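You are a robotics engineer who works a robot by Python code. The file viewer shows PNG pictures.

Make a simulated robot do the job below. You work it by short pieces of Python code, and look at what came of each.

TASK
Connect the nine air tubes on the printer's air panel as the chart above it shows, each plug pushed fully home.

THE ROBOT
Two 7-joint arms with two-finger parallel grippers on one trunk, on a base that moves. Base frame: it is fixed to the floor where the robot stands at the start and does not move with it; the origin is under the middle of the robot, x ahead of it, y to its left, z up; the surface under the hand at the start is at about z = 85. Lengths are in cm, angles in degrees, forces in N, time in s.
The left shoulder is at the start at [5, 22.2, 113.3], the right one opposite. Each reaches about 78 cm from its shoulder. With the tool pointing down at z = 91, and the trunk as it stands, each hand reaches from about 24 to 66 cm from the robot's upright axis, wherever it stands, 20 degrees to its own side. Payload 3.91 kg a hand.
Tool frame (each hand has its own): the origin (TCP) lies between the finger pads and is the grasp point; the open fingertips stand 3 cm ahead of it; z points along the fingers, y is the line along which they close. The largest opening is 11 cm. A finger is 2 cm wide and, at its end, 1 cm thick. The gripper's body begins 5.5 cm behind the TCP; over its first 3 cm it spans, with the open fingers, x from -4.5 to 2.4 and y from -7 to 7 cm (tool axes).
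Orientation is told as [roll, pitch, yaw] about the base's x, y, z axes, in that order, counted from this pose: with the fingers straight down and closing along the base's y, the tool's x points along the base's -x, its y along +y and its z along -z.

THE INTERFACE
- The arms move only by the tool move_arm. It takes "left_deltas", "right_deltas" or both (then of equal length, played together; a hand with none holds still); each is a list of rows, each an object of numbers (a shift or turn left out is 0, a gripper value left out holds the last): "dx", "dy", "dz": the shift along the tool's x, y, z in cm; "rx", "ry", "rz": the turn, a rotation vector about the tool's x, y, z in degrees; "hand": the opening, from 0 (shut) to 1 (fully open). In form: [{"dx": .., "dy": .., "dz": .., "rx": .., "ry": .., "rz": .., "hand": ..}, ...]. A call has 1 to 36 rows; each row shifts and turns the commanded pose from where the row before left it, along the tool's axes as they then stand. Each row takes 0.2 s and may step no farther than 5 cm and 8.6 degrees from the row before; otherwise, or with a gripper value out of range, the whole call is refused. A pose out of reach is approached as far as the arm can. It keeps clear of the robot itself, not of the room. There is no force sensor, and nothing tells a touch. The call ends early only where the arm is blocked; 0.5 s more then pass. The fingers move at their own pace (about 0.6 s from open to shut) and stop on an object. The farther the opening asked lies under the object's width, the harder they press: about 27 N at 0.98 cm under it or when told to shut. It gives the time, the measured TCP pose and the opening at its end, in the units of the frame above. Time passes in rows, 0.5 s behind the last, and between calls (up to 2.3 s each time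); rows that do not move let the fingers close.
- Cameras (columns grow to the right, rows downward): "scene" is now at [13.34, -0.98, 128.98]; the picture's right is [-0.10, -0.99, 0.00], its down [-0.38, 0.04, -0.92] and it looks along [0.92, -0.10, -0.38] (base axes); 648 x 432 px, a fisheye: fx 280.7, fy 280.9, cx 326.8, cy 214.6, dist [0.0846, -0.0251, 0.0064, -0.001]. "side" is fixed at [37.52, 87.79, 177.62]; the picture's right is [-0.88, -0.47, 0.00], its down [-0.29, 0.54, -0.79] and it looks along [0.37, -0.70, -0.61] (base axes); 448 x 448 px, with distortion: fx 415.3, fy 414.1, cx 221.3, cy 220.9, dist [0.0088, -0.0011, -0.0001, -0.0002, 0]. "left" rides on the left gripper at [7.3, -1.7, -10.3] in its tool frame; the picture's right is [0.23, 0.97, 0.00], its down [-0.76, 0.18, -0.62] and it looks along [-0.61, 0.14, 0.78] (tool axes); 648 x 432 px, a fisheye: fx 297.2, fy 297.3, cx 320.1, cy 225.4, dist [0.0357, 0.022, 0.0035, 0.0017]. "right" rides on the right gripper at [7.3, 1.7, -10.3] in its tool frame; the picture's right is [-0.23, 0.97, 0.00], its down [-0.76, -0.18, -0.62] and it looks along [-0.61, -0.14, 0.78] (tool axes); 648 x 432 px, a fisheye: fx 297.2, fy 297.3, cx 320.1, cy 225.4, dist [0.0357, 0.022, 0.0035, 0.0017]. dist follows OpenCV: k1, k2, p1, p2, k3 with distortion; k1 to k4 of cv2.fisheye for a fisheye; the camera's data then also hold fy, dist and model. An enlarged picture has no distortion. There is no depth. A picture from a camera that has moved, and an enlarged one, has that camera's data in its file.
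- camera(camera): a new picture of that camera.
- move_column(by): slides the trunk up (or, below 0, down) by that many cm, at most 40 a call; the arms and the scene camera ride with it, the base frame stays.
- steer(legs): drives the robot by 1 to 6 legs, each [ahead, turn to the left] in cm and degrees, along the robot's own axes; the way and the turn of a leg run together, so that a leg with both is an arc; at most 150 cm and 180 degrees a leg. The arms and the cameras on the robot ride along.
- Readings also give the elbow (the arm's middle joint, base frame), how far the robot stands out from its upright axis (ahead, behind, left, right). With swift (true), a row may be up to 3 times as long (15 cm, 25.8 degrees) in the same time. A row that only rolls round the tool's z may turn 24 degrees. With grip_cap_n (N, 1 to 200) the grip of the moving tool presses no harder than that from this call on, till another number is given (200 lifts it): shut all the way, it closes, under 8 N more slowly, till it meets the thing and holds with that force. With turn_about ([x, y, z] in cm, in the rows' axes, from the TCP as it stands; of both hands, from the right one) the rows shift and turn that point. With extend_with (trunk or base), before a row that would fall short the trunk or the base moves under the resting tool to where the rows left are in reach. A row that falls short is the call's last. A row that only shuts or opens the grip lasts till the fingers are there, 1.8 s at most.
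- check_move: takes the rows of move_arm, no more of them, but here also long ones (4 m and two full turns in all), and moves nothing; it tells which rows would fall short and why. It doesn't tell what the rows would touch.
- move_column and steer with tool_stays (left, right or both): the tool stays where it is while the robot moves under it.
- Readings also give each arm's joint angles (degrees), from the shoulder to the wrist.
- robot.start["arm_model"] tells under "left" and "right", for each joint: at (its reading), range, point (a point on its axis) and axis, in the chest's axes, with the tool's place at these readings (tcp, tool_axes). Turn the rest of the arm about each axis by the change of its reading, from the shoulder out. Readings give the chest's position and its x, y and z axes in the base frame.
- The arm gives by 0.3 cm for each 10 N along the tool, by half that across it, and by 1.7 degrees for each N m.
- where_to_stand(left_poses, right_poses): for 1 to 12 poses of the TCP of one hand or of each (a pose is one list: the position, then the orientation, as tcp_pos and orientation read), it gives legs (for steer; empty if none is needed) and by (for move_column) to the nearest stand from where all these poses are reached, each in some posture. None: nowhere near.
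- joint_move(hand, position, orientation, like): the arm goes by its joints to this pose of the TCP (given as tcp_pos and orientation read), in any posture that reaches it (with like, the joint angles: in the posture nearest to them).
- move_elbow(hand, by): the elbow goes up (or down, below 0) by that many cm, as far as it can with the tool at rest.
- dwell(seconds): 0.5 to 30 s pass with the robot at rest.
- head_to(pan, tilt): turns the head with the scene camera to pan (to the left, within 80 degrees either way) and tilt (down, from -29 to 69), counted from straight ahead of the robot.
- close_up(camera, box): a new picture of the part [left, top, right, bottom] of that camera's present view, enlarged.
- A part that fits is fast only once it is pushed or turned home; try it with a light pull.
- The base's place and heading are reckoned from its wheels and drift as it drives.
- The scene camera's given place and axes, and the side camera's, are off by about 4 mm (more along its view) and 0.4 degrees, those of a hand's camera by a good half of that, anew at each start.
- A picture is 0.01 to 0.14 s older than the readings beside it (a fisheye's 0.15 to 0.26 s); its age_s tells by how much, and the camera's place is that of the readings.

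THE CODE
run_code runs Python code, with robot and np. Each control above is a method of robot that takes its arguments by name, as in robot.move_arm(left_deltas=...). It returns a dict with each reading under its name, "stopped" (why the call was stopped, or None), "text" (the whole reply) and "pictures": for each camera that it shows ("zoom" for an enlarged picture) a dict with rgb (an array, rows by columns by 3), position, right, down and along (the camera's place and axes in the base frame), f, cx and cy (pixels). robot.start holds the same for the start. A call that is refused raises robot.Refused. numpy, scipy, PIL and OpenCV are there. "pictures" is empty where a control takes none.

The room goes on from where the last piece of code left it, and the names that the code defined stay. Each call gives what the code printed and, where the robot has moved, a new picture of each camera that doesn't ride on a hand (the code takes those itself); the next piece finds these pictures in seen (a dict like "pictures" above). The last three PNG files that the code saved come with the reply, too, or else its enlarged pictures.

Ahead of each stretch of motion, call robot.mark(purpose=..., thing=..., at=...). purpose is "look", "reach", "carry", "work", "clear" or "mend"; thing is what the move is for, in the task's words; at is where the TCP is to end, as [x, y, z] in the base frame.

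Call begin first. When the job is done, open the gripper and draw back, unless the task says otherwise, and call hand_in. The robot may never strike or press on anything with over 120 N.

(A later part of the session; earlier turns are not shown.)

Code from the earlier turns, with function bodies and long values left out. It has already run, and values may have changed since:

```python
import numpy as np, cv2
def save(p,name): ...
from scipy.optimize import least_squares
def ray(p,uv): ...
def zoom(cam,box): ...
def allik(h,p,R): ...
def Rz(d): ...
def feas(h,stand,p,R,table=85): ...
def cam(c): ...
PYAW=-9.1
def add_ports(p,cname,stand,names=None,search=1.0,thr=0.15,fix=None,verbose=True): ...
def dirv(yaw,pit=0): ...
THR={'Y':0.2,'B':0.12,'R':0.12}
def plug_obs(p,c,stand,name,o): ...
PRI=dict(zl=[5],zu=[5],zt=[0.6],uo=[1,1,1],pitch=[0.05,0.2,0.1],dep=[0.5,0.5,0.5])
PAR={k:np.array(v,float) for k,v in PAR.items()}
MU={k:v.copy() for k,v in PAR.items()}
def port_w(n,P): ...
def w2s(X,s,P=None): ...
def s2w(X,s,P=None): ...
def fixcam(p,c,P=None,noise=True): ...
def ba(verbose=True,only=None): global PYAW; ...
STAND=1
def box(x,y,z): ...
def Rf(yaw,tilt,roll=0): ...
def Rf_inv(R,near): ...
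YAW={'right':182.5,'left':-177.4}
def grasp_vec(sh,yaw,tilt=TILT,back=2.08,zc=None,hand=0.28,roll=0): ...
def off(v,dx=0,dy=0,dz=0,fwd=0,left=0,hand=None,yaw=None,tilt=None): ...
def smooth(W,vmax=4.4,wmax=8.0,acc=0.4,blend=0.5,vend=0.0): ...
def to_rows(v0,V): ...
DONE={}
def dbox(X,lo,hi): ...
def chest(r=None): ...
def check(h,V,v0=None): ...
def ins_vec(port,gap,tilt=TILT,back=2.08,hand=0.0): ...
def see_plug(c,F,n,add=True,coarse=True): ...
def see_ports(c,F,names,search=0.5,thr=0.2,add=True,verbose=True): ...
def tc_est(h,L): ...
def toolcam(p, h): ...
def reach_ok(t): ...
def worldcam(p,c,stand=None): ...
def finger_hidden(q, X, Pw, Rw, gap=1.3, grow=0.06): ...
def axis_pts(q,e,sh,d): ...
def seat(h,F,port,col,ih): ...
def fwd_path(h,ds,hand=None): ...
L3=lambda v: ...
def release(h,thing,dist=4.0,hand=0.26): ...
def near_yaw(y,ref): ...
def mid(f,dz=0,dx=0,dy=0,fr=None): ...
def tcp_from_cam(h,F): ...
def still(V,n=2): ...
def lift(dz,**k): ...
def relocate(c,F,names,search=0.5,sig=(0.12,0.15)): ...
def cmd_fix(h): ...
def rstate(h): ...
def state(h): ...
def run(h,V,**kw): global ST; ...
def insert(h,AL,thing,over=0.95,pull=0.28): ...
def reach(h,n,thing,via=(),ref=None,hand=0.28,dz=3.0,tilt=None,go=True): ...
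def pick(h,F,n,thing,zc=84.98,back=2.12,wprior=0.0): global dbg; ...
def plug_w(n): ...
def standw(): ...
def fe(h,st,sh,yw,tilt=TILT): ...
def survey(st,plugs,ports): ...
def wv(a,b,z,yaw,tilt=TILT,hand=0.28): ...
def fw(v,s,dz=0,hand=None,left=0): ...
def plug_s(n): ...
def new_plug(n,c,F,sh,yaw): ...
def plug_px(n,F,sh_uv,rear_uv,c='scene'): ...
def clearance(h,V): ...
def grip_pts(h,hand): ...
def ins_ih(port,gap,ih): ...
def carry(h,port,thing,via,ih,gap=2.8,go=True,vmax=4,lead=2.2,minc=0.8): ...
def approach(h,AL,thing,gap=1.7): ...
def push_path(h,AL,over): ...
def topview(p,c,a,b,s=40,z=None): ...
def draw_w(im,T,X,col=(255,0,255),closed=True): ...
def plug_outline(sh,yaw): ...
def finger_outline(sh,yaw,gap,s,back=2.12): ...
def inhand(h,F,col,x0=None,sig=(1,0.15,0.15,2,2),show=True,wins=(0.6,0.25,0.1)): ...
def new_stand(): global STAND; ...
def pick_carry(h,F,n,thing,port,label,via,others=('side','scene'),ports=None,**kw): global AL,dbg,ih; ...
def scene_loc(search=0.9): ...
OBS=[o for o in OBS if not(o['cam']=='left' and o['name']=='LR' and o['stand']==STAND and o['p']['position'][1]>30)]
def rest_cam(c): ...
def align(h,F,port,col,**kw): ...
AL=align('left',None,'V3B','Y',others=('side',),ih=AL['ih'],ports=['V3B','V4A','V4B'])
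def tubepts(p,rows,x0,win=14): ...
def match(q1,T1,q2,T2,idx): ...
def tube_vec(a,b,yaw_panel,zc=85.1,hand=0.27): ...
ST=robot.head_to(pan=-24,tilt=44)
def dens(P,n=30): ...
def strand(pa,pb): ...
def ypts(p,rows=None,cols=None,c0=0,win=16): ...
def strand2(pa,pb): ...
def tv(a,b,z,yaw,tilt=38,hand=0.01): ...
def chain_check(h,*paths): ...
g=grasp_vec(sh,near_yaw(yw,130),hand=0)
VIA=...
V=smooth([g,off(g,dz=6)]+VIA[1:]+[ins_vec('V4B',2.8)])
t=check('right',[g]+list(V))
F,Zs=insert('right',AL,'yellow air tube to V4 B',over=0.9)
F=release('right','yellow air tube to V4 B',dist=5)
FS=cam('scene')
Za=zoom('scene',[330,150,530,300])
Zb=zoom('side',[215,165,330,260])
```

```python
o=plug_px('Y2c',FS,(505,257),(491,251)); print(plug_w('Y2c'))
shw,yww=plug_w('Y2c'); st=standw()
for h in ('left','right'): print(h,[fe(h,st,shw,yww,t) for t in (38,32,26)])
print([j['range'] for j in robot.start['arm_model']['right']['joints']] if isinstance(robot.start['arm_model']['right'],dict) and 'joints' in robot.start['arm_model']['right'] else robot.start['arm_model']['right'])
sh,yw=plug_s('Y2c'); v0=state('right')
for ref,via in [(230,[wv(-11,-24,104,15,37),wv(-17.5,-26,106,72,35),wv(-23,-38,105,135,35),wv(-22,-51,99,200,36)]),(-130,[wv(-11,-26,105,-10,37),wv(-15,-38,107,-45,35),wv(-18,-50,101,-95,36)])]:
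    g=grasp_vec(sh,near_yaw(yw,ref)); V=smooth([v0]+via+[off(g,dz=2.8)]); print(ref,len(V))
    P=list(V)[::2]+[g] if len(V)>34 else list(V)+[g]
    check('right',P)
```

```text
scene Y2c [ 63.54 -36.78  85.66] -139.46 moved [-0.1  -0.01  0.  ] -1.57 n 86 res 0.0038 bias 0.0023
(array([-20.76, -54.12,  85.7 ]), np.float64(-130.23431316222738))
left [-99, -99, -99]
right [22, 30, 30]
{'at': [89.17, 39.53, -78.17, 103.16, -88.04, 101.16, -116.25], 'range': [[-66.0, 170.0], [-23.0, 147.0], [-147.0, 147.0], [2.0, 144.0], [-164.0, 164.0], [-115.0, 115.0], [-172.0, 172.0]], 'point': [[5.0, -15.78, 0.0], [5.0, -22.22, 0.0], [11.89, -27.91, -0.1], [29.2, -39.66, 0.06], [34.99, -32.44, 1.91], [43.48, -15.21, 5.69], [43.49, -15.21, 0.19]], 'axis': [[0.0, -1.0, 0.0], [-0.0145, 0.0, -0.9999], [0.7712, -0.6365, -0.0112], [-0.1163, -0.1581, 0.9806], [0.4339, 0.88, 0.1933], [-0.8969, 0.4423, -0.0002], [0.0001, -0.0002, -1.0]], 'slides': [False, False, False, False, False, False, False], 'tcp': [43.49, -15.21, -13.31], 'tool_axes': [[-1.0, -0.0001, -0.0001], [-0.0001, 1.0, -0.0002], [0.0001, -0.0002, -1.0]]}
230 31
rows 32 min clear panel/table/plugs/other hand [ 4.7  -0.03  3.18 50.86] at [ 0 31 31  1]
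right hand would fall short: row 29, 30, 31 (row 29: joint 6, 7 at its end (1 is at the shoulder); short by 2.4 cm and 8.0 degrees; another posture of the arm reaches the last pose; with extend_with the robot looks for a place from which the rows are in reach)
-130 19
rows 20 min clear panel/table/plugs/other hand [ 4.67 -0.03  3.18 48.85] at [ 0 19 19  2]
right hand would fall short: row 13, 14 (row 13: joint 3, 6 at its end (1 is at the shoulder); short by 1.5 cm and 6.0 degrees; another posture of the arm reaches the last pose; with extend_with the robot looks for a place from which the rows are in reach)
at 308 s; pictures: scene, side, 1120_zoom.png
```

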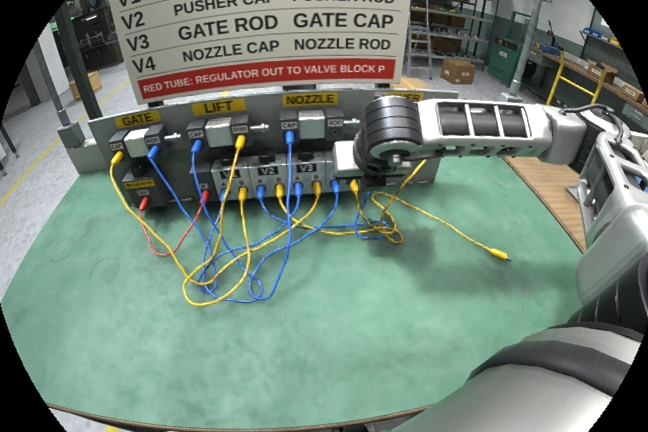

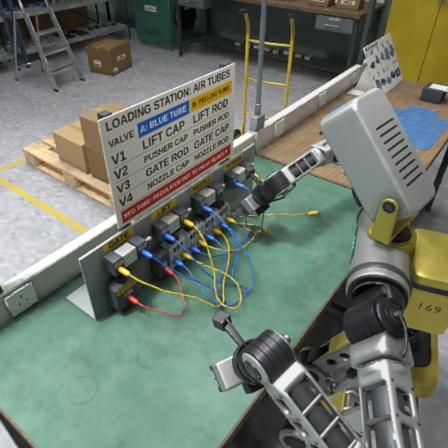

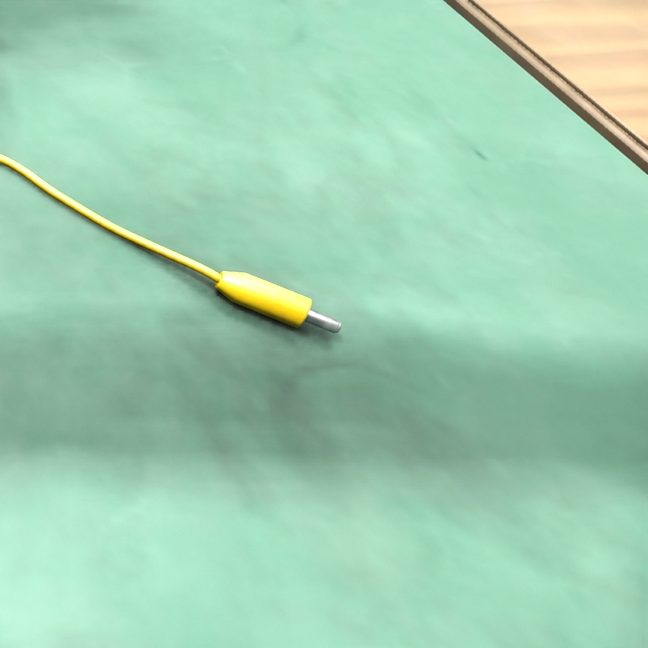

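```python
def ikfam(h,v):
    c=np.array(ST['chest position']); Ax=np.array(ST['chest axes'])
    R=Rf(*v[3:6]); p=Ax@(np.array(v[:3])-c); Rc_=Ax@R
    return allik(h,p,Rc_)
g=grasp_vec(sh,near_yaw(yw,230))
o=ikfam('right',g); print(type(o),[np.shape(x) for x in o])
Q,m=o[0],o[1]
ok=np.where(m>0)[0]
for i in ok[::max(1,len(ok)//25)]: print(Q[i].round(0),round(m[i]),o[2][i].round(0))
print(feas('right',st,grasp_vec(shw,yww,zc=None)[:3],Rf(yww,38)))
```

```text
<class 'tuple'> [(360, 7), (360,), (360, 3), (3,), ()]
[-45. 144. -11. 108. -60.  60. 167.] 3 [ 23. -40.  15.]
[-44. 138.  -7. 108. -67.  66. 171.] 1 [ 22. -42.  14.]
[-45. 141.  -9. 108. 116. -63. -11.] 6 [ 23. -41.  15.]
[-44. 135.  -5. 108. 111. -69.  -8.] 12 [ 21. -43.  14.]
[-43. 129.  -0. 108. 105. -75.  -6.] 18 [ 19. -45.  12.]
[-44. 122.   5. 108. 101. -81.  -4.] 22 [ 17. -47.  10.]
[-45. 116.  11. 108.  96. -88.  -3.] 21 [ 16. -49.   8.]
[-50. 110.  20. 108.  91. -95.  -3.] 16 [ 14. -50.   5.]
[ -60.  104.   35.  108.   87. -101.   -3.] 6 [ 13. -51.   3.]
[ 37. -12.  50. 108.  99. 109.  67.] 6 [ 24. -18. -23.]
[ 42. -16.  56. 108.  94. 103.  67.] 7 [ 25. -16. -21.]
[ 48. -19.  63. 108.  90.  96.  66.] 4 [ 27. -14. -19.]
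[ 54. -21.  70. 108.  85.  90.  67.] 2 [ 28. -13. -16.]
[ 85. -23. 104. 108.  62.  61.  75.] 0 [ 33. -12.  -3.]
[ 91. -21. 111. 108.  55.  56.  79.] 2 [ 33. -13.  -0.]
[ 97. -18. 118. 108.  48.  51.  84.] 5 [ 34. -15.   3.]
[103. -15. 125. 108.  39.  46.  91.] 8 [ 34. -16.   5.]
[108. -11. 131. 108.  29.  42.  98.] 12 [ 33. -18.   8.]
[113.  -7. 136. 108.  17.  40. 108.] 11 [ 33. -20.  10.]
[117.  -2. 142. 108.   5.  39. 118.] 5 [ 32. -23.  12.]
[121.   3. 146. 108.  -8.  39. 128.] 1 [ 31. -25.  14.]
[  37.  -12.   50.  108.  -81. -109. -113.] 6 [ 24. -18. -23.]
[  42.  -16.   56.  108.  -86. -103. -113.] 7 [ 25. -16. -21.]
[  48.  -19.   63.  108.  -90.  -96. -114.] 4 [ 27. -14. -19.]
[  54.  -21.   70.  108.  -95.  -90. -113.] 2 [ 28. -13. -16.]
[  85.  -23.  104.  108. -118.  -61. -105.] 0 [ 33. -12.  -3.]
[  91.  -21.  111.  108. -125.  -56. -101.] 2 [ 33. -13.  -0.]
[  97.  -18.  118.  108. -132.  -51.  -96.] 5 [ 34. -15.   3.]
[ 103.  -15.  125.  108. -141.  -46.  -89.] 8 [ 34. -16.   5.]
[ 108.  -11.  131.  108. -151.  -42.  -82.] 12 [ 33. -18.   8.]
[ 113.   -7.  136.  108. -163.  -40.  -72.] 1 [ 33. -20.  10.]
[ 111.   78. -134.  108.   84. -104.   -3.] 11 [ 12. -51.   1.]
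[  78.   81.  -97.  108.   80. -111.   -4.] 4 [ 11. -51.  -2.]
(np.float64(22.301034140872545), array([-43.7 , 122.29,   4.96, 107.91, 100.57, -81.51,  -4.34]))
at 308 s; pictures: none, as the robot has not moved
```

```python
RNG=np.array(robot.start['arm_model']['right']['range'])
def branch(h,v):
    o=ikfam(h,v); Q=o[0]
    if Q is None or len(Q)==0: return None
    m=np.minimum(Q-RNG[:,0],RNG[:,1]-Q).min(1)
    s=(Q[:,5]>0)&(Q[:,4]<0)&(Q[:,2]<-40)&(Q[:,0]>40)
    if not s.any(): return None
    i=np.where(s)[0][m[s].argmax()]; return round(m[i]),Q[i].round(0)
y0=near_yaw(yw,230)
for tl in (38,34,30):
    for dy in (-30,-20,-15,-10,0,10,20,30):
        print(tl,dy,branch('right',grasp_vec(sh,y0+dy,tl)))
```

```text
38 -30 (2, array([  73.,   81.,  -90.,   92.,  -87.,  111., -170.]))
38 -20 (-3, array([  92.,   80., -112.,   97.,  -89.,  108., -175.]))
38 -15 (-5, array([  93.,   80., -114.,  100.,  -91.,  108., -177.]))
38 -10 (-7, array([ 108.,   78., -131.,  102.,  -91.,  105., -179.]))
38 0 (-2, array([  41.,   80.,  -55.,  108., -106.,  117.,  174.]))
38 10 (1, array([  79.,   82.,  -98.,  114., -106.,  110.,  171.]))
38 20 (6, array([ 103.,   82., -126.,  119., -109.,  106.,  166.]))
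38 30 (10, array([ 110.,   84., -133.,  125., -115.,  105.,  161.]))
34 -30 (2, array([  50.,   83.,  -64.,   96.,  -90.,  111., -170.]))
34 -20 (-3, array([ 101.,   82., -120.,  100.,  -89.,  105., -175.]))
34 -15 (-5, array([ 102.,   82., -122.,  102.,  -91.,  105., -177.]))
34 -10 (-8, array([ 53.,  83., -68., 105., -98., 111., 180.]))
34 0 (-2, array([  52.,   84.,  -67.,  110., -103.,  111.,  174.]))
34 10 (4, array([  46.,   84.,  -63.,  115., -107.,  110.,  168.]))
34 20 (9, array([  83.,   86., -102.,  120., -110.,  106.,  163.]))
34 30 (10, array([  80.,   88., -100.,  126., -116.,  105.,  157.]))
30 -30 (3, array([  78.,   87.,  -93.,   99.,  -88.,  104., -169.]))
30 -20 (-3, array([ 118.,   85., -136.,  103.,  -89.,  101., -175.]))
30 -15 (-6, array([ 119.,   85., -138.,  105.,  -91.,  101., -178.]))
30 -10 (-7, array([  85.,   86., -102.,  107.,  -96.,  104.,  179.]))
30 0 (-2, array([  89.,   87., -106.,  112., -100.,  104.,  174.]))
30 10 (4, array([  93.,   88., -111.,  117., -104.,  104.,  168.]))
30 20 (11, array([ 112.,   89., -130.,  121., -109.,  103.,  161.]))
30 30 (14, array([  69.,   91.,  -88.,  126., -114.,  101.,  155.]))
at 308 s; pictures: none, as the robot has not moved
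```

```python
def branch_st(st,v):
    # v in panel frame; st = a,b,heading,chest z
    Rb=Rz(st[2]); p=Rb.T@(np.array(v[:3])-np.array([st[0],st[1],st[3]])); o=allik('right',p,Rb.T@Rf(*v[3:6])); Q=o[0]
    if Q is None or len(Q)==0: return None
    M=np.minimum(Q-RNG[:,0],RNG[:,1]-Q); m=M.min(1)
    s=(Q[:,5]>0)&(Q[:,4]<0)&(Q[:,2]<-40)&(Q[:,0]>40)
    if not s.any(): return None
    i=np.where(s)[0][m[s].argmax()]; return round(m[i]),list(Q[i].round(0).astype(int))
gw=grasp_vec(shw,yww); nr=grasp_vec(port_w('NR'),0.0,zc=port_w('NR')[2]-0.7)
a0,b0,h0,z0=standw()
for name,s_ in [('now',(a0,b0,h0,z0)),('turn-10',(a0,b0,h0-10,z0)),('turn-20',(a0,b0,h0-20,z0)),('turn-28',(a0,b0,h0-28,z0)),('back5',(a0-4.8,b0-1.5,h0,z0)),('back10',(a0-9.5,b0-3,h0,z0)),('back6 turn-15',(a0-5.9,b0-1,h0-15,z0)),('up8',(a0,b0,h0,z0+8)),('down8',(a0,b0,h0,z0-8)),('back10up6',(a0-9.5,b0-3,h0,z0+6))]:
    print(name,branch_st(s_,gw),branch_st(s_,nr))
```

```text
Traceback (most recent call last):
  File "code137", line 9, in <module>
    gw=grasp_vec(shw,yww); nr=grasp_vec(port_w('NR'),0.0,zc=port_w('NR')[2]-0.7)
                                        ~~~~~~^^^^^^
TypeError: port_w() missing 1 required positional argument: 'P'
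at 308 s; pictures: none, as the robot has not moved
```

```python
gw=grasp_vec(shw,yww); pn=port_w('NR',PAR); nr=grasp_vec(pn,0.0,zc=pn[2]-0.7)
a0,b0,h0,z0=standw()
for name,s_ in [('now',(a0,b0,h0,z0)),('turn-10',(a0,b0,h0-10,z0)),('turn-20',(a0,b0,h0-20,z0)),('turn-28',(a0,b0,h0-28,z0)),('back5',(a0-4.8,b0-1.5,h0,z0)),('back10',(a0-9.5,b0-3,h0,z0)),('back6 turn-15',(a0-5.9,b0-1,h0-15,z0)),('up8',(a0,b0,h0,z0+8)),('down8',(a0,b0,h0,z0-8)),('back10up6',(a0-9.5,b0-3,h0,z0+6))]:
    print(name,branch_st(s_,gw),branch_st(s_,nr))
```

```text
now (-2, [np.int64(41), np.int64(79), np.int64(-55), np.int64(108), np.int64(-106), np.int64(117), np.int64(174)]) (29, [np.int64(122), np.int64(49), np.int64(-117), np.int64(115), np.int64(-111), np.int64(74), np.int64(86)])
turn-10 (-2, [np.int64(78), np.int64(64), np.int64(-94), np.int64(100), np.int64(-102), np.int64(114), np.int64(174)]) (38, [np.int64(110), np.int64(36), np.int64(-104), np.int64(106), np.int64(-112), np.int64(75), np.int64(81)])
turn-20 (2, [np.int64(110), np.int64(35), np.int64(-143), np.int64(90), np.int64(-76), np.int64(88), np.int64(170)]) (43, [np.int64(110), np.int64(22), np.int64(-104), np.int64(95), np.int64(-109), np.int64(70), np.int64(77)])
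turn-28 (7, [np.int64(106), np.int64(23), np.int64(-138), np.int64(80), np.int64(-75), np.int64(90), np.int64(165)]) (35, [np.int64(100), np.int64(12), np.int64(-91), np.int64(86), np.int64(-115), np.int64(75), np.int64(68)])
back5 (0, [np.int64(72), np.int64(72), np.int64(-88), np.int64(96), np.int64(-102), np.int64(114), np.int64(172)]) (38, [np.int64(113), np.int64(45), np.int64(-109), np.int64(103), np.int64(-112), np.int64(74), np.int64(79)])
back10 (4, [np.int64(110), np.int64(55), np.int64(-141), np.int64(84), np.int64(-81), np.int64(95), np.int64(168)]) (41, [np.int64(106), np.int64(40), np.int64(-102), np.int64(89), np.int64(-113), np.int64(74), np.int64(71)])
back6 turn-15 (7, [np.int64(105), np.int64(37), np.int64(-137), np.int64(78), np.int64(-78), np.int64(93), np.int64(165)]) (45, [np.int64(106), np.int64(22), np.int64(-102), np.int64(83), np.int64(-110), np.int64(70), np.int64(69)])
up8 (-3, [np.int64(47), np.int64(75), np.int64(-75), np.int64(100), np.int64(-109), np.int64(104), np.int64(175)]) (28, [np.int64(110), np.int64(49), np.int64(-118), np.int64(116), np.int64(-124), np.int64(71), np.int64(94)])
down8 (-3, [np.int64(132), np.int64(81), np.int64(-140), np.int64(111), np.int64(-91), np.int64(118), np.int64(175)]) (33, [np.int64(127), np.int64(48), np.int64(-109), np.int64(110), np.int64(-101), np.int64(82), np.int64(78)])
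back10up6 (5, [np.int64(66), np.int64(60), np.int64(-86), np.int64(78), np.int64(-107), np.int64(108), np.int64(167)]) (44, [np.int64(99), np.int64(40), np.int64(-103), np.int64(90), np.int64(-120), np.int64(70), np.int64(75)])
at 308 s; pictures: none, as the robot has not moved
```

```python
def arc_end(s,ahead,turn):
    th=np.radians(turn); ch=ahead*np.sinc(th/2/np.pi); d=np.radians(s[2])+th/2
    return np.array([s[0]+ch*np.cos(d),s[1]+ch*np.sin(d),s[2]+turn,s[3]])
def fmt(r): return None if r is None else (r[0],[int(x) for x in r[1]])
for leg in [(-8,-18),(-10,-20),(-12,-18),(-8,-26)]:
    s_=arc_end(standw(),*leg); print(leg,s_.round(1))
    for v in [[-19,-38,105,-25,35,0],[-19,-44,103,-60,33,0],[-19,-49,99,-95,34,0],[-19,-51,94,-120,37,0],list(off(gw,dz=2.8))[:6],list(gw)[:6],list(nr)[:6]]:
        print('   ',np.round(v[:5]),fmt(branch_st(s_,np.array(v,float))))
```

```text
(-8, -18) [-65.9 -16.6  -0.6 113.2]
    [-19 -38 105 -25  35] (26, [126, 44, -117, 118, -103, 80, 97])
    [-19 -44 103 -60  33] (23, [125, 41, -124, 108, -97, 90, 120])
    [-19 -49  99 -95  34] (18, [119, 37, -129, 93, -89, 96, 141])
    [ -19  -51   94 -120   37] (16, [109, 33, -131, 78, -82, 99, 155])
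    [ -19.  -52.   91. -130.   38.] (13, [104, 30, -134, 68, -76, 97, 159])
    [ -19.  -52.   88. -130.   38.] (12, [100, 29, -134, 66, -78, 95, 160])
    [ -3. -23. 104.   0.  38.] (39, [97, 16, -90, 73, -117, 74, 60])
(-10, -20) [-67.9 -16.8  -2.6 113.2]
    [-19 -38 105 -25  35] (33, [119, 41, -110, 111, -106, 82, 93])
    [-19 -44 103 -60  33] (25, [121, 36, -121, 101, -97, 90, 117])
    [-19 -49  99 -95  34] (19, [115, 32, -126, 85, -89, 96, 137])
    [ -19  -51   94 -120   37] (15, [106, 27, -129, 68, -82, 100, 151])
    [ -19.  -52.   91. -130.   38.] (15, [100, 23, -132, 57, -77, 99, 154])
    [ -19.  -52.   88. -130.   38.] (16, [95, 23, -127, 55, -81, 99, 154])
    [ -3. -23. 104.   0.  38.] (33, [97, 10, -90, 62, -115, 71, 55])
(-12, -18) [-69.9 -17.2  -0.6 113.2]
    [-19 -38 105 -25  35] (33, [118, 41, -111, 108, -106, 82, 92])
    [-19 -44 103 -60  33] (26, [121, 36, -121, 98, -97, 89, 115])
    [-19 -49  99 -95  34] (19, [114, 32, -126, 81, -90, 96, 136])
    [ -19  -51   94 -120   37] (15, [104, 26, -129, 63, -82, 100, 148])
    [ -19.  -52.   91. -130.   38.] (15, [98, 22, -131, 51, -77, 100, 151])
    [ -19.  -52.   88. -130.   38.] (16, [95, 22, -131, 49, -78, 98, 151])
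    [ -3. -23. 104.   0.  38.] (32, [97, 9, -90, 57, -114, 69, 52])
(-8, -26) [-66.  -16.1  -8.6 113.2]
    [-19 -38 105 -25  35] (33, [120, 34, -111, 111, -104, 78, 93])
    [-19 -44 103 -60  33] (26, [119, 31, -117, 100, -97, 89, 116])
    [-19 -49  99 -95  34] (20, [116, 25, -127, 84, -87, 93, 136])
    [ -19  -51   94 -120   37] (16, [106, 19, -131, 66, -79, 98, 149])
    [ -19.  -52.   91. -130.   38.] (16, [99, 17, -130, 55, -77, 99, 152])
    [ -19.  -52.   88. -130.   38.] (17, [96, 16, -130, 52, -78, 97, 152])
    [ -3. -23. 104.   0.  38.] (27, [97, 4, -89, 61, -115, 70, 54])
at 308 s; pictures: none, as the robot has not moved
```

```python
v0=state('right')
E=wv(-12.5,-25,107.5,-4,36,0.27)
V=smooth([v0,wv(-9.3,-25.3,101.5,0,37.5,0.27),E])
t=check('right',V)
if reach_ok(t):
    robot.mark(purpose='clear',thing='yellow air tube to V4 B',at=L3(E))
    run('right',V)
    FS=cam('scene'); o=see_plug('scene',FS,'Y2c',add=False)
    robot.mark(purpose='reach',thing='last yellow air tube, second plug',at=L3(w2s(np.array([-22,-43,107.5]),STAND)))
    ST=robot.steer(legs=[[-10,-20]]); print(ST['stopped'],ST['robot x, y, heading'])
    ST=robot.dwell(0.5)
    new_stand()
```

```text
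rows 5 min clear panel/table/plugs/other hand [ 4.67 10.01  4.18 48.06] at [0 0 0 4]
every row is in reach
right t 309.3 at [ 76.44  -9.43 107.52 -13.02  36.1    0.24] err [ 0.07 -0.07  0.02  0.21  0.1   0.24] gap 2.94 q [108.1, 57.1, -87.0, 132.8, -106.7, 100.1, 93.1] chest [33.01, 7.32, 113.29]
scene Y2c [ 63.5  -36.79  85.66] -139.33 moved [-0.04 -0.01  0.  ] 0.13 n 85 res 0.0065 bias 0.0042
None [22.59, 7.45, -12.1]
Traceback (most recent call last):
  File "code140", line 11, in <module>
    ST=robot.dwell(0.5)
TypeError: Robot.__getattr__.<locals>.call() takes 0 positional arguments but 1 was given
at 311 s; pictures: scene, side, 1128_zoom.png
```

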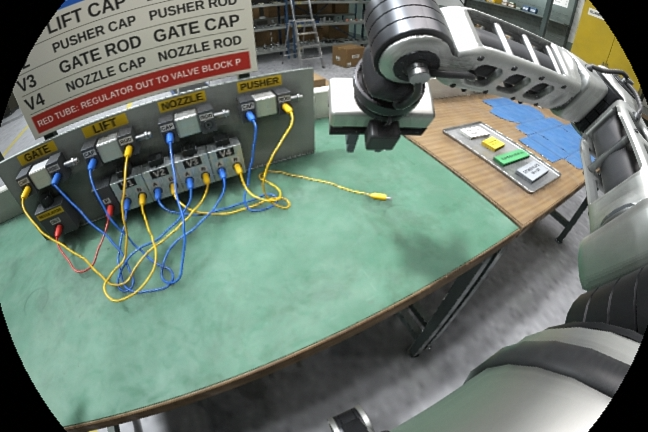

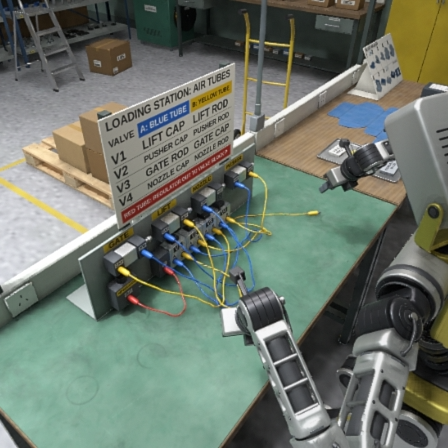

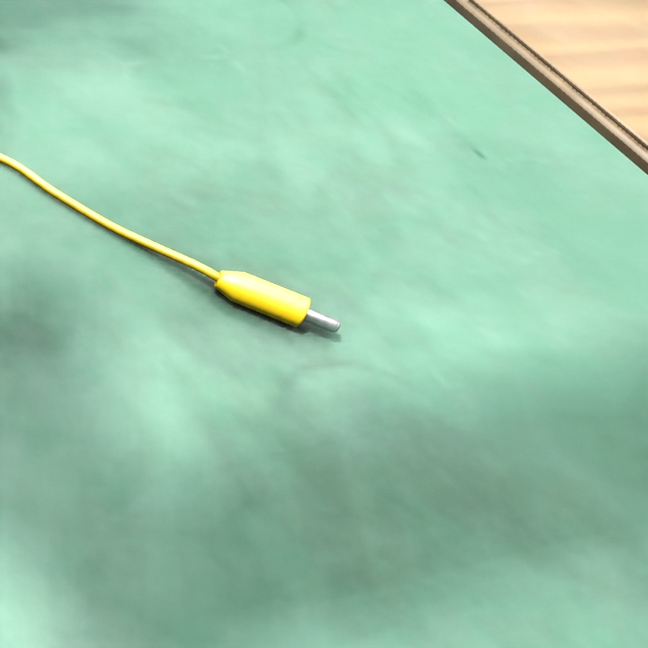

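```python
ST=robot.dwell(seconds=0.5)
new_stand()
FS=cam('scene')
r=see_ports('scene',FS,['NR'],search=1.3,thr=0.5)
o=see_plug('scene',FS,'Y2c',add=True)
ba(0,only=lambda k:k=='s%d'%STAND)
print(STAND,PAR['s%d'%STAND], PYAW, standw())
r=see_ports('scene',FS,['NR'],search=0.5,thr=0.5,add=False); o=see_plug('scene',FS,'Y2c',add=False)
v0=state('right'); print(v0, s2w(v0[:3],STAND), YAW)
sh,yw=plug_s('Y2c'); g=grasp_vec(sh,near_yaw(yw,-130))
via=[wv(-20.5,-47,101,-80,33,0.27),wv(-19,-51,94.5,-120,37,0.27)]
V=smooth([v0]+via+[off(g,dz=2.8)]); check('right',list(V)+[g])
VIA=[lift(6),wv(-22,-46,100,-95,35,0),wv(-21,-34,105,-50,35,0),wv(-13,-24,106,-10,37,0)]
V2=smooth([g,off(g,dz=6)]+VIA[1:]+[ins_vec('NR',2.8)])
chain_check('right',V,[g,g],V2,[ins_vec('NR',-0.9)]*2)
```

```text
scene NR 0.7 [-0.07 -0.45 -0.03] | 
scene Y2c [ 62.52 -36.33  85.66] -138.27 moved [-1.02  0.45  0.  ] 1.2 n 39 res 0.0088 bias -0.0023
4 [ 93.41  12.73 -11.28] -11.28013555101215 [-68.25 -18.83  -0.82 113.35]
scene NR 0.71 [-0.   -0.   -0.01] | 
scene Y2c [ 63.08 -37.05  85.66] -140.05 moved [ 0.62 -0.77  0.  ] 1.47 n 45 res 0.0061 bias 0.0002
[ 57.52 -23.38 107.5  -33.78  36.1    0.16   0.27] [-28.13 -42.44 107.5 ] {'right': np.float64(-13.228838754877419), 'left': np.float64(-33.228838754877415)}
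rows 17 min clear panel/table/plugs/other hand [ 6.28 -0.03  3.18 47.11] at [16 16 16  3]
every row is in reach
rows 20 min clear panel/table/plugs/other hand [-0.4  -0.03  3.18 35.07] at [19  8  8 16]
every row is in reach
at 312 s; pictures: scene, side, 1134_zoom.png, 1135_zoom.png, 1136_zoom.png
```

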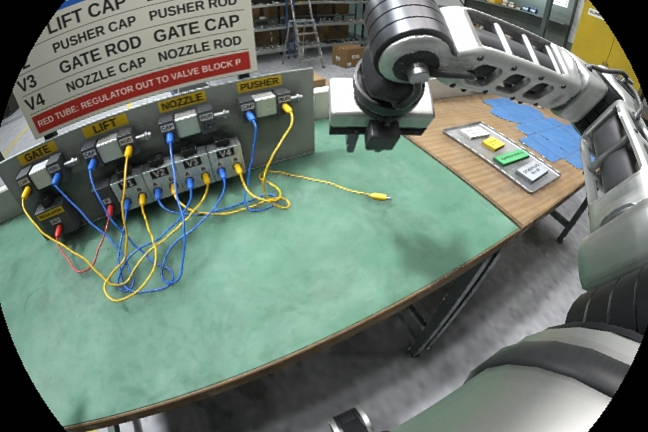

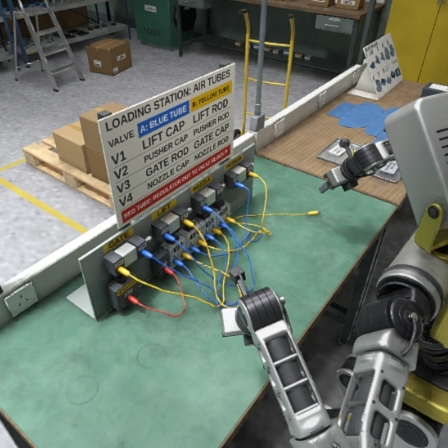

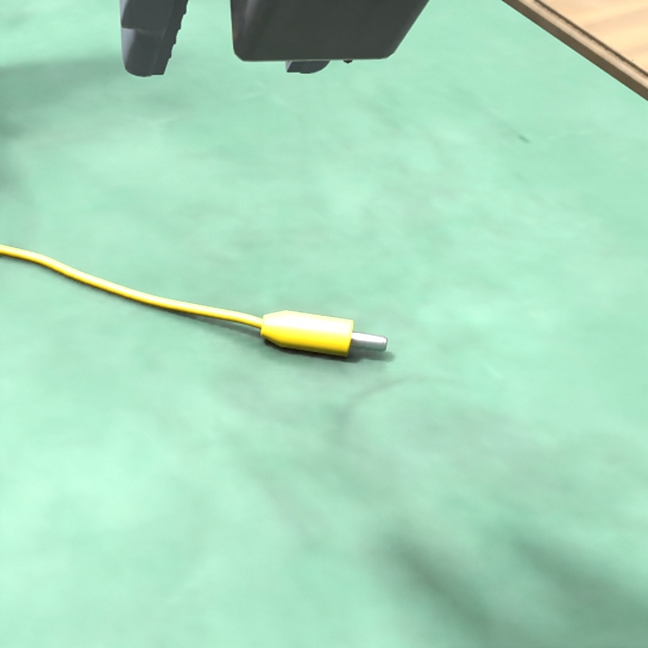

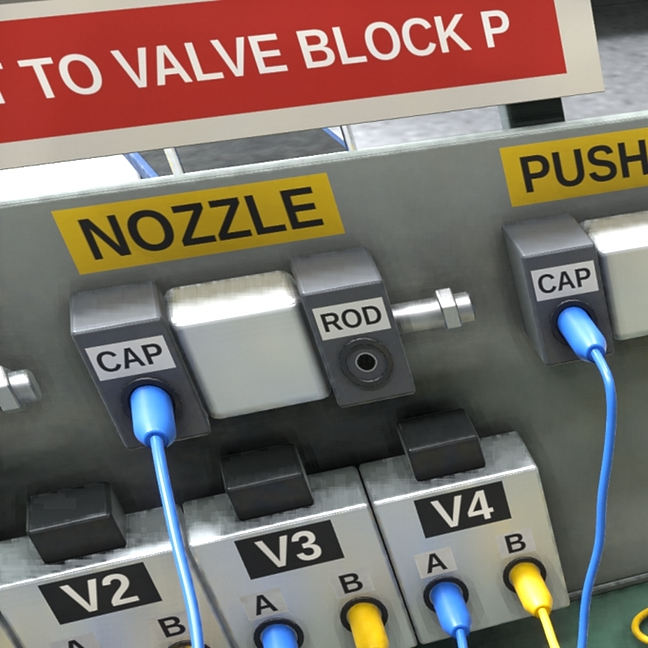

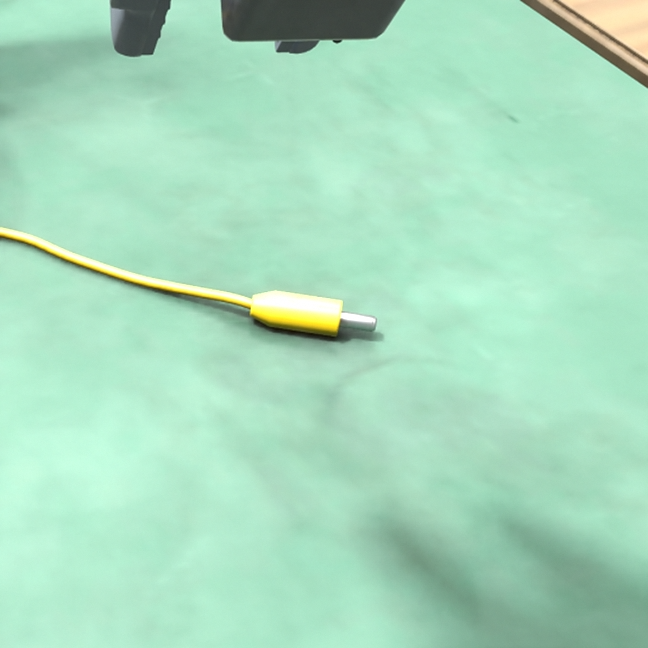

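```python
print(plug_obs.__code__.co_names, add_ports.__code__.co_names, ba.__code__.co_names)
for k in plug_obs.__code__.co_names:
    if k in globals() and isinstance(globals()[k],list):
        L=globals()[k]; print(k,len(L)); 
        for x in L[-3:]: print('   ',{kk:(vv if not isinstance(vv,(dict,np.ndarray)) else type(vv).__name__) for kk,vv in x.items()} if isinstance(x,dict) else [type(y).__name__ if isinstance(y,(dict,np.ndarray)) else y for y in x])
print(THR)
Zp=zoom('scene',[355,172,405,222]); save(Zp,'a.png')
Zg=zoom('scene',[5,165,75,235]); save(Zg,'b.png')
Zr=zoom('scene',[240,85,305,150]); save(Zr,'c.png')
```

```text
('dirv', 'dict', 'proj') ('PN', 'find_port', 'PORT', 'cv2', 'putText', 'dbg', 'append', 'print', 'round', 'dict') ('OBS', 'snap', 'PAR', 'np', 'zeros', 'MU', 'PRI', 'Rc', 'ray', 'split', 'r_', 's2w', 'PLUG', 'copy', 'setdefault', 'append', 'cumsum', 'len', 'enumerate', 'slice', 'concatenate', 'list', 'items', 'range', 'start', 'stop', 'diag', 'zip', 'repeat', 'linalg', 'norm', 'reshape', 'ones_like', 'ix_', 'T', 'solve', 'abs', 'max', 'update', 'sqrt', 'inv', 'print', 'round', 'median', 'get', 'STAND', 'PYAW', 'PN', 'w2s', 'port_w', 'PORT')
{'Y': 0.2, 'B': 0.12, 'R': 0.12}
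at 312 s; pictures: a.png, b.png, c.png
```

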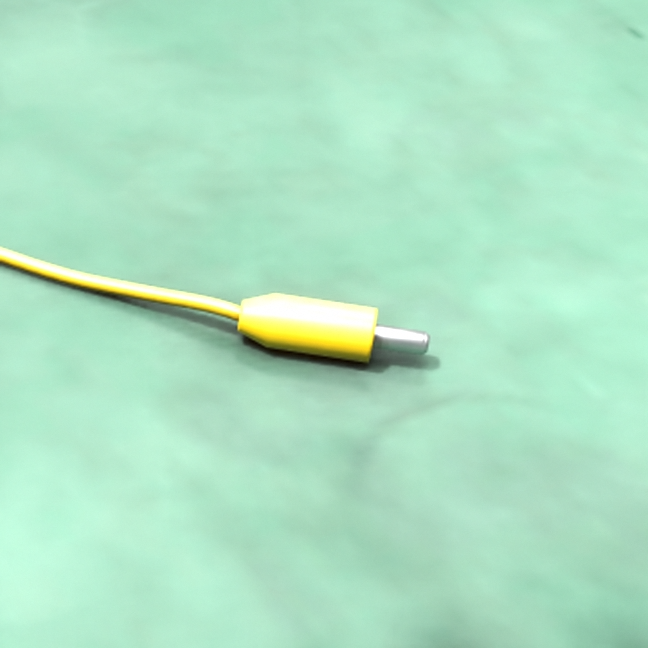

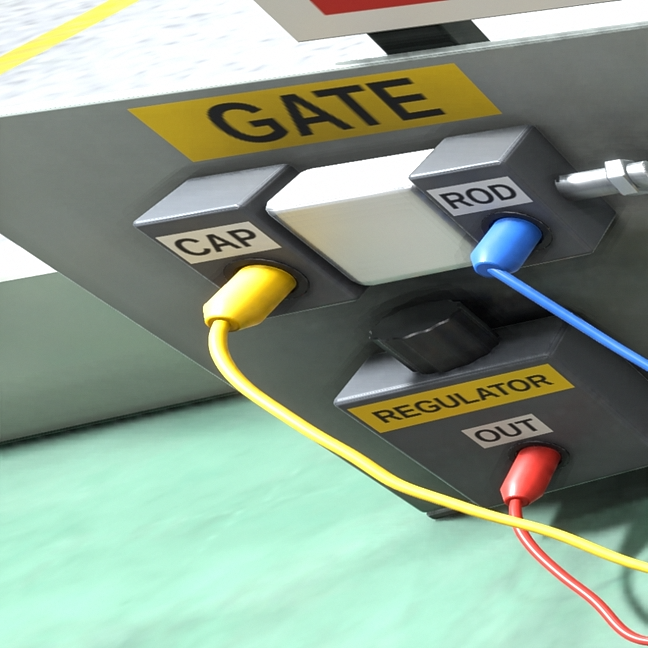

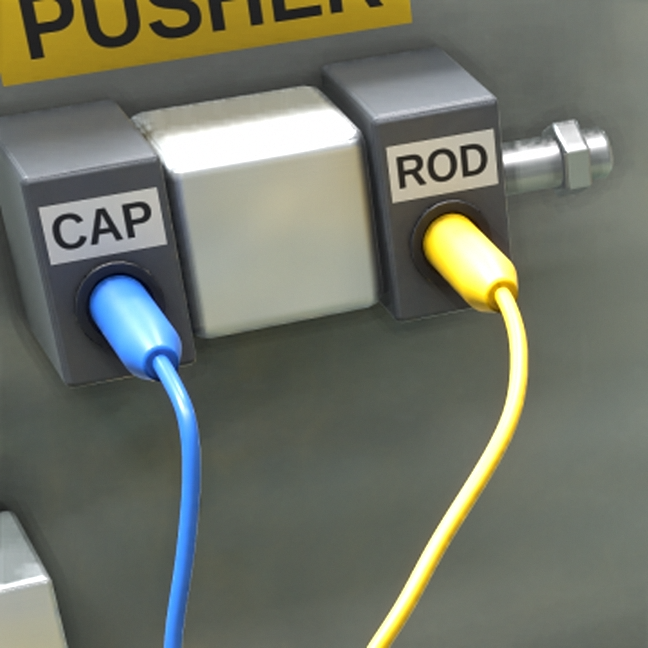

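```python
print([(i,{kk:(vv if not isinstance(vv,(dict,np.ndarray)) else '..') for kk,vv in x.items()}) for i,x in list(enumerate(OBS))[-5:]])
key='s%d'%STAND
def rear(n): return port_w(n,PAR)+np.array([-3.4,0,0])
shw,yww=plug_w('Y2c'); dw=dirv(yww)
LM=[(Zg,(221,323),rear('GC')),(Zg,(488,267),rear('GR')),(Zg,(515,499),rear('OUT')),(Zr,(160,362),rear('PC')),(Zr,(502,296),rear('PR')),(Zp,(428,342),shw+1.4*dw-[0,0,0.04]),(Zp,(239,318),shw-3.4*dw-[0,0,0.04])]
def res(x):
    P=dict(PAR); P[key]=np.array(x); out=[]
    for Z,uv,X in LM:
        q=fixcam(Z,'scene'); d=np.ravel(ray(q,uv)); d=d/np.linalg.norm(d); v=w2s(X,STAND,P)-np.array(q['position']); out+=list(v-d*(v@d))
    return np.array(out)
s=least_squares(res,PAR['s3']); print(s.x,PAR['s3'],PAR[key]); print(np.linalg.norm(s.fun.reshape(-1,3),axis=1).round(2))
```

```text
[(404, {'p': '..', 'cam': 'scene', 'stand': 3, 'name': 'NR', 'uv': '..', 'dc': '..'}), (405, {'p': '..', 'cam': 'right', 'stand': 3, 'name': 'V4B', 'uv': '..', 'dc': '..'}), (406, {'p': '..', 'cam': 'scene', 'stand': 4, 'name': 'NR', 'uv': '..', 'dc': '..'}), (407, {'p': '..', 'cam': 'scene', 'stand': 4, 'name': 'Y2c:s', 'uv': '..', 'dc': '..'}), (408, {'p': '..', 'cam': 'scene', 'stand': 4, 'name': 'Y2c:r', 'uv': '..', 'dc': '..'})]
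[92.75 12.82 -9.77] [92.71 13.31 -9.23] [ 93.41  12.73 -11.28]
[0.05 0.1  0.01 0.04 0.04 0.09 0.08]
at 312 s; pictures: none, as the robot has not moved
```

```python
del OBS[407:409]
PAR[key]=s.x.copy(); MU[key]=s.x.copy(); PRI[key]=type(PRI[key])((0.1,0.1,0.1)) if isinstance(PRI[key],tuple) else np.array([0.1,0.1,0.1])
ba(0,only=lambda k:k==key)
print(PAR[key],PYAW,standw(),plug_w('Y2c'),plug_s('Y2c'))
r=see_ports('scene',cam('scene'),['NR'],search=0.5,thr=0.5,add=False)
via=[wv(-21.5,-47,101,-80,33,0.27),wv(-19,-51,94.5,-120,37,0.27)]
F=reach('right','Y2c','last yellow air tube, second plug',via=via,ref=-130,dz=2.8,hand=0.27)
if F is not None:
    save(F,'a.png'); o=see_plug('right',F,'Y2c',add=False)
```

```text
[92.77 12.84 -9.77] -9.76527340159083 [-68.08 -17.01  -2.33 113.35] (array([-20.76, -54.12,  85.7 ]), np.float64(-130.23431316222738)) (array([ 63.13, -36.98,  85.66]), np.float64(-139.9995865638182))
scene NR 0.71 [ 0.  0. -0.] | 
rows 17 min clear panel/table/plugs/other hand [ 6.28 -0.03  3.18 47.38] at [16 16 16  3]
every row is in reach
right t 315.4 at [  65.6   -34.71   90.6  -140.25   37.9    -0.32] err [ 0.06  0.25 -0.15 -0.25 -0.1  -0.32] gap 2.94 q [93.3, 26.0, -115.4, 56.0, -89.5, 106.6, 154.5] chest [22.75, 7.62, 113.3]
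right Y2c [ 63.05 -37.17  85.66] -139.62 moved [-0.08 -0.19  0.  ] 0.38 n 86 res 0.0024 bias 0.0023
at 315 s; pictures: scene, side, a.png
```

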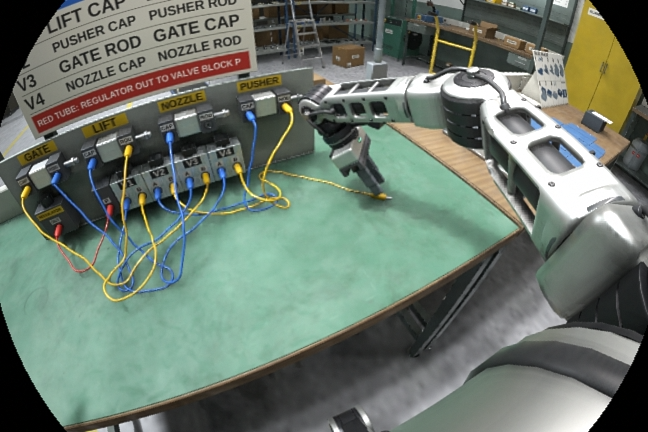

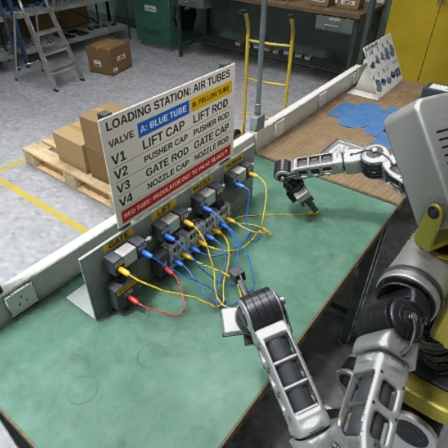

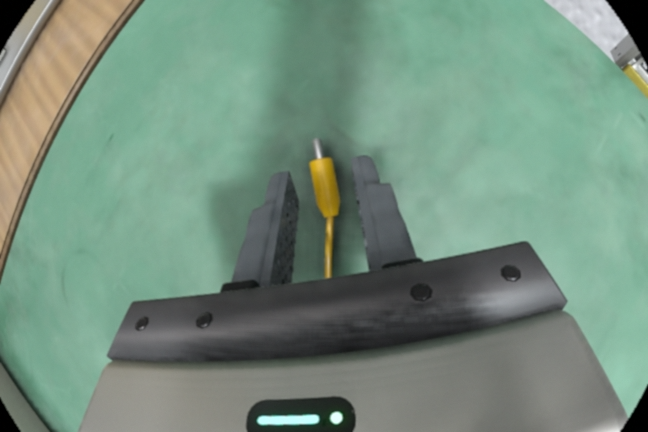

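```python
VIA=[lift(6),wv(-26,-48,99,-100,35,0),wv(-26,-35,104,-55,35,0),wv(-15,-24,106,-10,37,0)]
sh,yw=plug_s('Y2c'); g=grasp_vec(sh,near_yaw(yw,-130),hand=0)
V=smooth([g,off(g,dz=6)]+VIA[1:]+[ins_vec('NR',2.8)])
t=check('right',[g]+list(V)+[ins_vec('NR',-0.9)])
if reach_ok(t):
    F=pick_carry('right',F,'Y2c','last yellow air tube, second plug','NR','yellow air tube to NOZZLE ROD',VIA,others=('side','scene'),ports=['NR'])
```

```text
rows 22 min clear panel/table/plugs/other hand [-0.4  -0.03  3.18 35.14] at [21  0  0 16]
every row is in reach
right Y2c [ 63.05 -37.17  85.66] -139.62 moved [-0.08 -0.19  0.  ] 0.38 n 86 res 0.0022 bias 0.0022
right t 316.9 at [  65.57  -35.33   88.09 -139.47   38.3     0.55] err [ 0.06 -0.24  0.19  0.15  0.3   0.55] gap 1.21 q [90.5, 25.6, -116.2, 54.5, -90.9, 103.7, 154.3] chest [22.75, 7.62, 113.3]
in hand: ahead,left,up,yaw,pitch [ 1.9   0.01  0.6  -1.64  0.27] n 126 res 0.21
rows 22 min clear panel/table/plugs/other hand [-0.7   1.7   3.53 35.13] at [21  0  0 15]
every row is in reach
clear [ 3.07  1.7   3.53 35.13] [20  0  0 15]
right t 321.6 at [ 83.21  -8.57 104.12  -7.89  38.     0.39] err [-0.04 -0.02 -0.02  0.23  0.    0.39] gap 1.22 q [105.3, 12.9, -102.7, 71.9, -105.3, 64.4, 61.0] chest [22.79, 7.69, 113.09]
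right NR 0.69 [ 0.    0.01 -0.22] | 
camera shift [-0.02 -0.06 -0.03  0.03 -0.01 -0.  ]
in hand: ahead,left,up,yaw,pitch [ 1.9  -0.02  0.57 -1.6   0.11] n 117 res 0.25
hand camera: shoulder [-2.8  -0.04 -0.11] tip [-1.4  -0.03 -0.11] yaw,pitch [ 0.28 -0.08]
all cameras: shoulder [-2.82 -0.05 -0.03] tip [-1.42 -0.04 -0.05] yaw,pitch [ 0.58 -0.9 ] n [110, 34, 26]
at 322 s; pictures: scene, side, a.png, b.png
```

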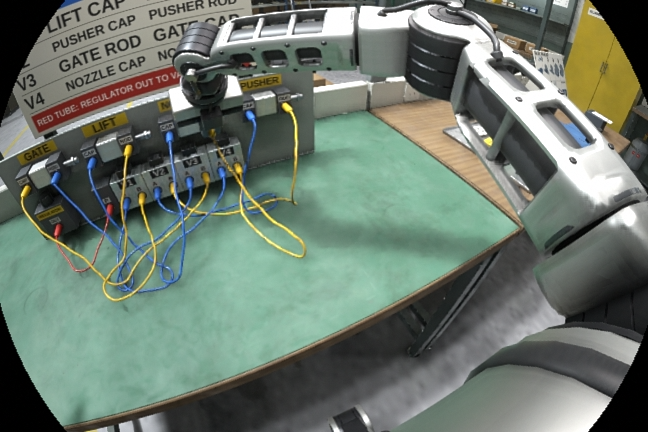

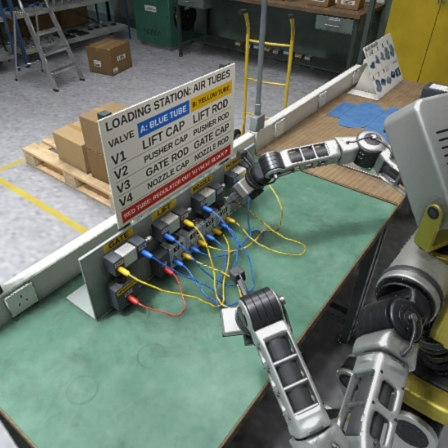

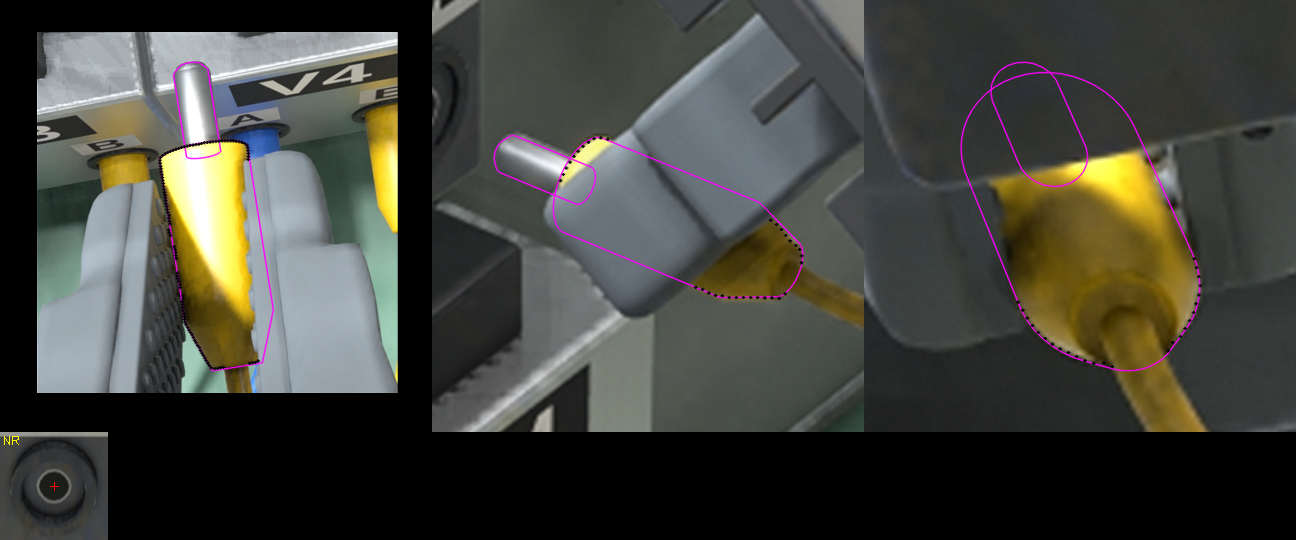

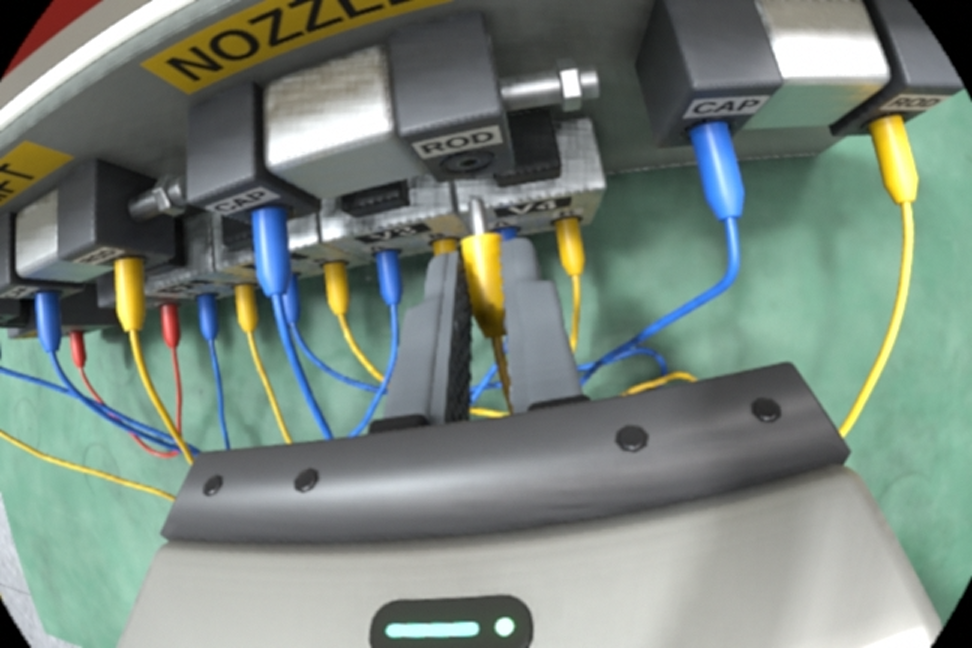

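```python
F,Zs=insert('right',AL,'yellow air tube to NOZZLE ROD',over=0.9); DONE['NR']='Y'; save(Zs,'a.png')
```

```text
right t 324.2 at [ 86.04  -9.01 104.06  -8.05  38.4    0.31] err [ 0.3  -0.08 -0.15  0.06  0.48 -0.  ] gap 1.21 q [103.4, 9.2, -101.9, 62.3, -104.3, 62.7, 55.3] chest [22.88, 7.57, 113.18]
hand is 0.03 cm from home pose (command -0.28 )
at 324 s; pictures: scene, side, a.png
```

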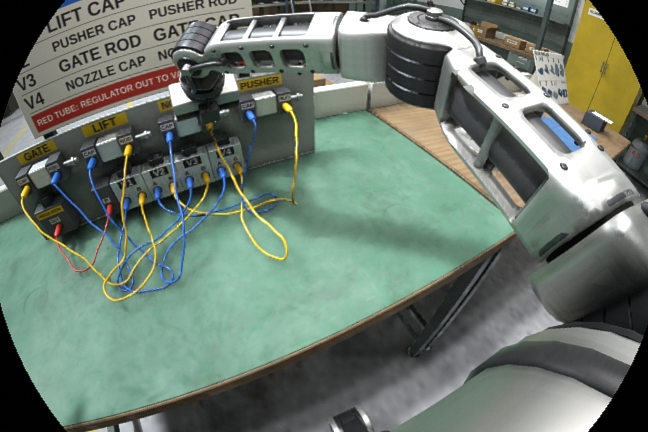

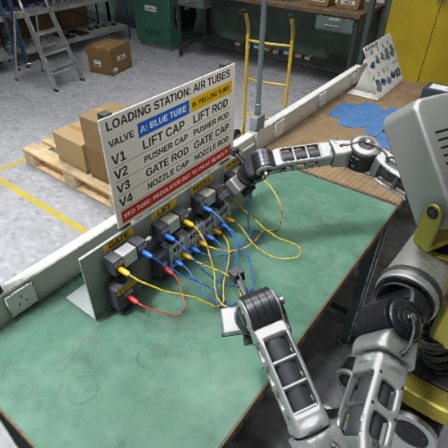

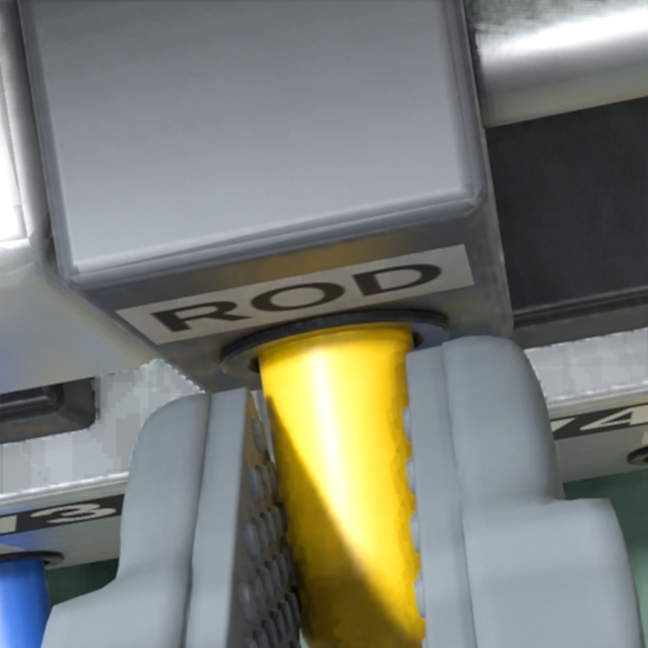

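```python
F=release('right','yellow air tube to NOZZLE ROD',dist=5); FR=F
v0=state('right')
PK=wv(-31,-50,110,15,30,1.0)
V=smooth([v0,wv(-15,-26,110.5,3,36,0.4),wv(-24,-38,111,9,33,0.75),PK])
t=check('right',V)
if reach_ok(t):
    robot.mark(purpose='clear',thing='yellow air tube to NOZZLE ROD',at=L3(PK))
    run('right',still(V,1))
save(FR,'a.png')
save(zoom('scene',[10,75,320,320]),'b.png'); save(zoom('side',[100,160,310,330]),'c.png')
```

```text
right t 325.9 at [ 82.9   -8.56 108.28  -7.98  37.9    0.16] err [-0.11 -0.01 -0.18  0.13 -0.02 -0.16] gap 2.8 q [108.6, 12.7, -99.9, 70.5, -102.2, 68.3, 57.9] chest [22.74, 7.58, 113.12]
rows 11 min clear panel/table/plugs/other hand [ 5.19 20.76  4.6  38.7 ] at [0 0 0 0]
every row is in reach
right t 328.5 at [ 54.15 -31.12 110.22   5.4   29.9   -0.  ] err [ 0.41  0.06  0.22  0.17 -0.1  -0.  ] gap 10.83 q [121.7, 83.4, -93.3, 124.6, -83.3, 83.8, 25.4] chest [22.75, 7.59, 113.16]
at 329 s; pictures: scene, side, a.png, b.png, c.png
```

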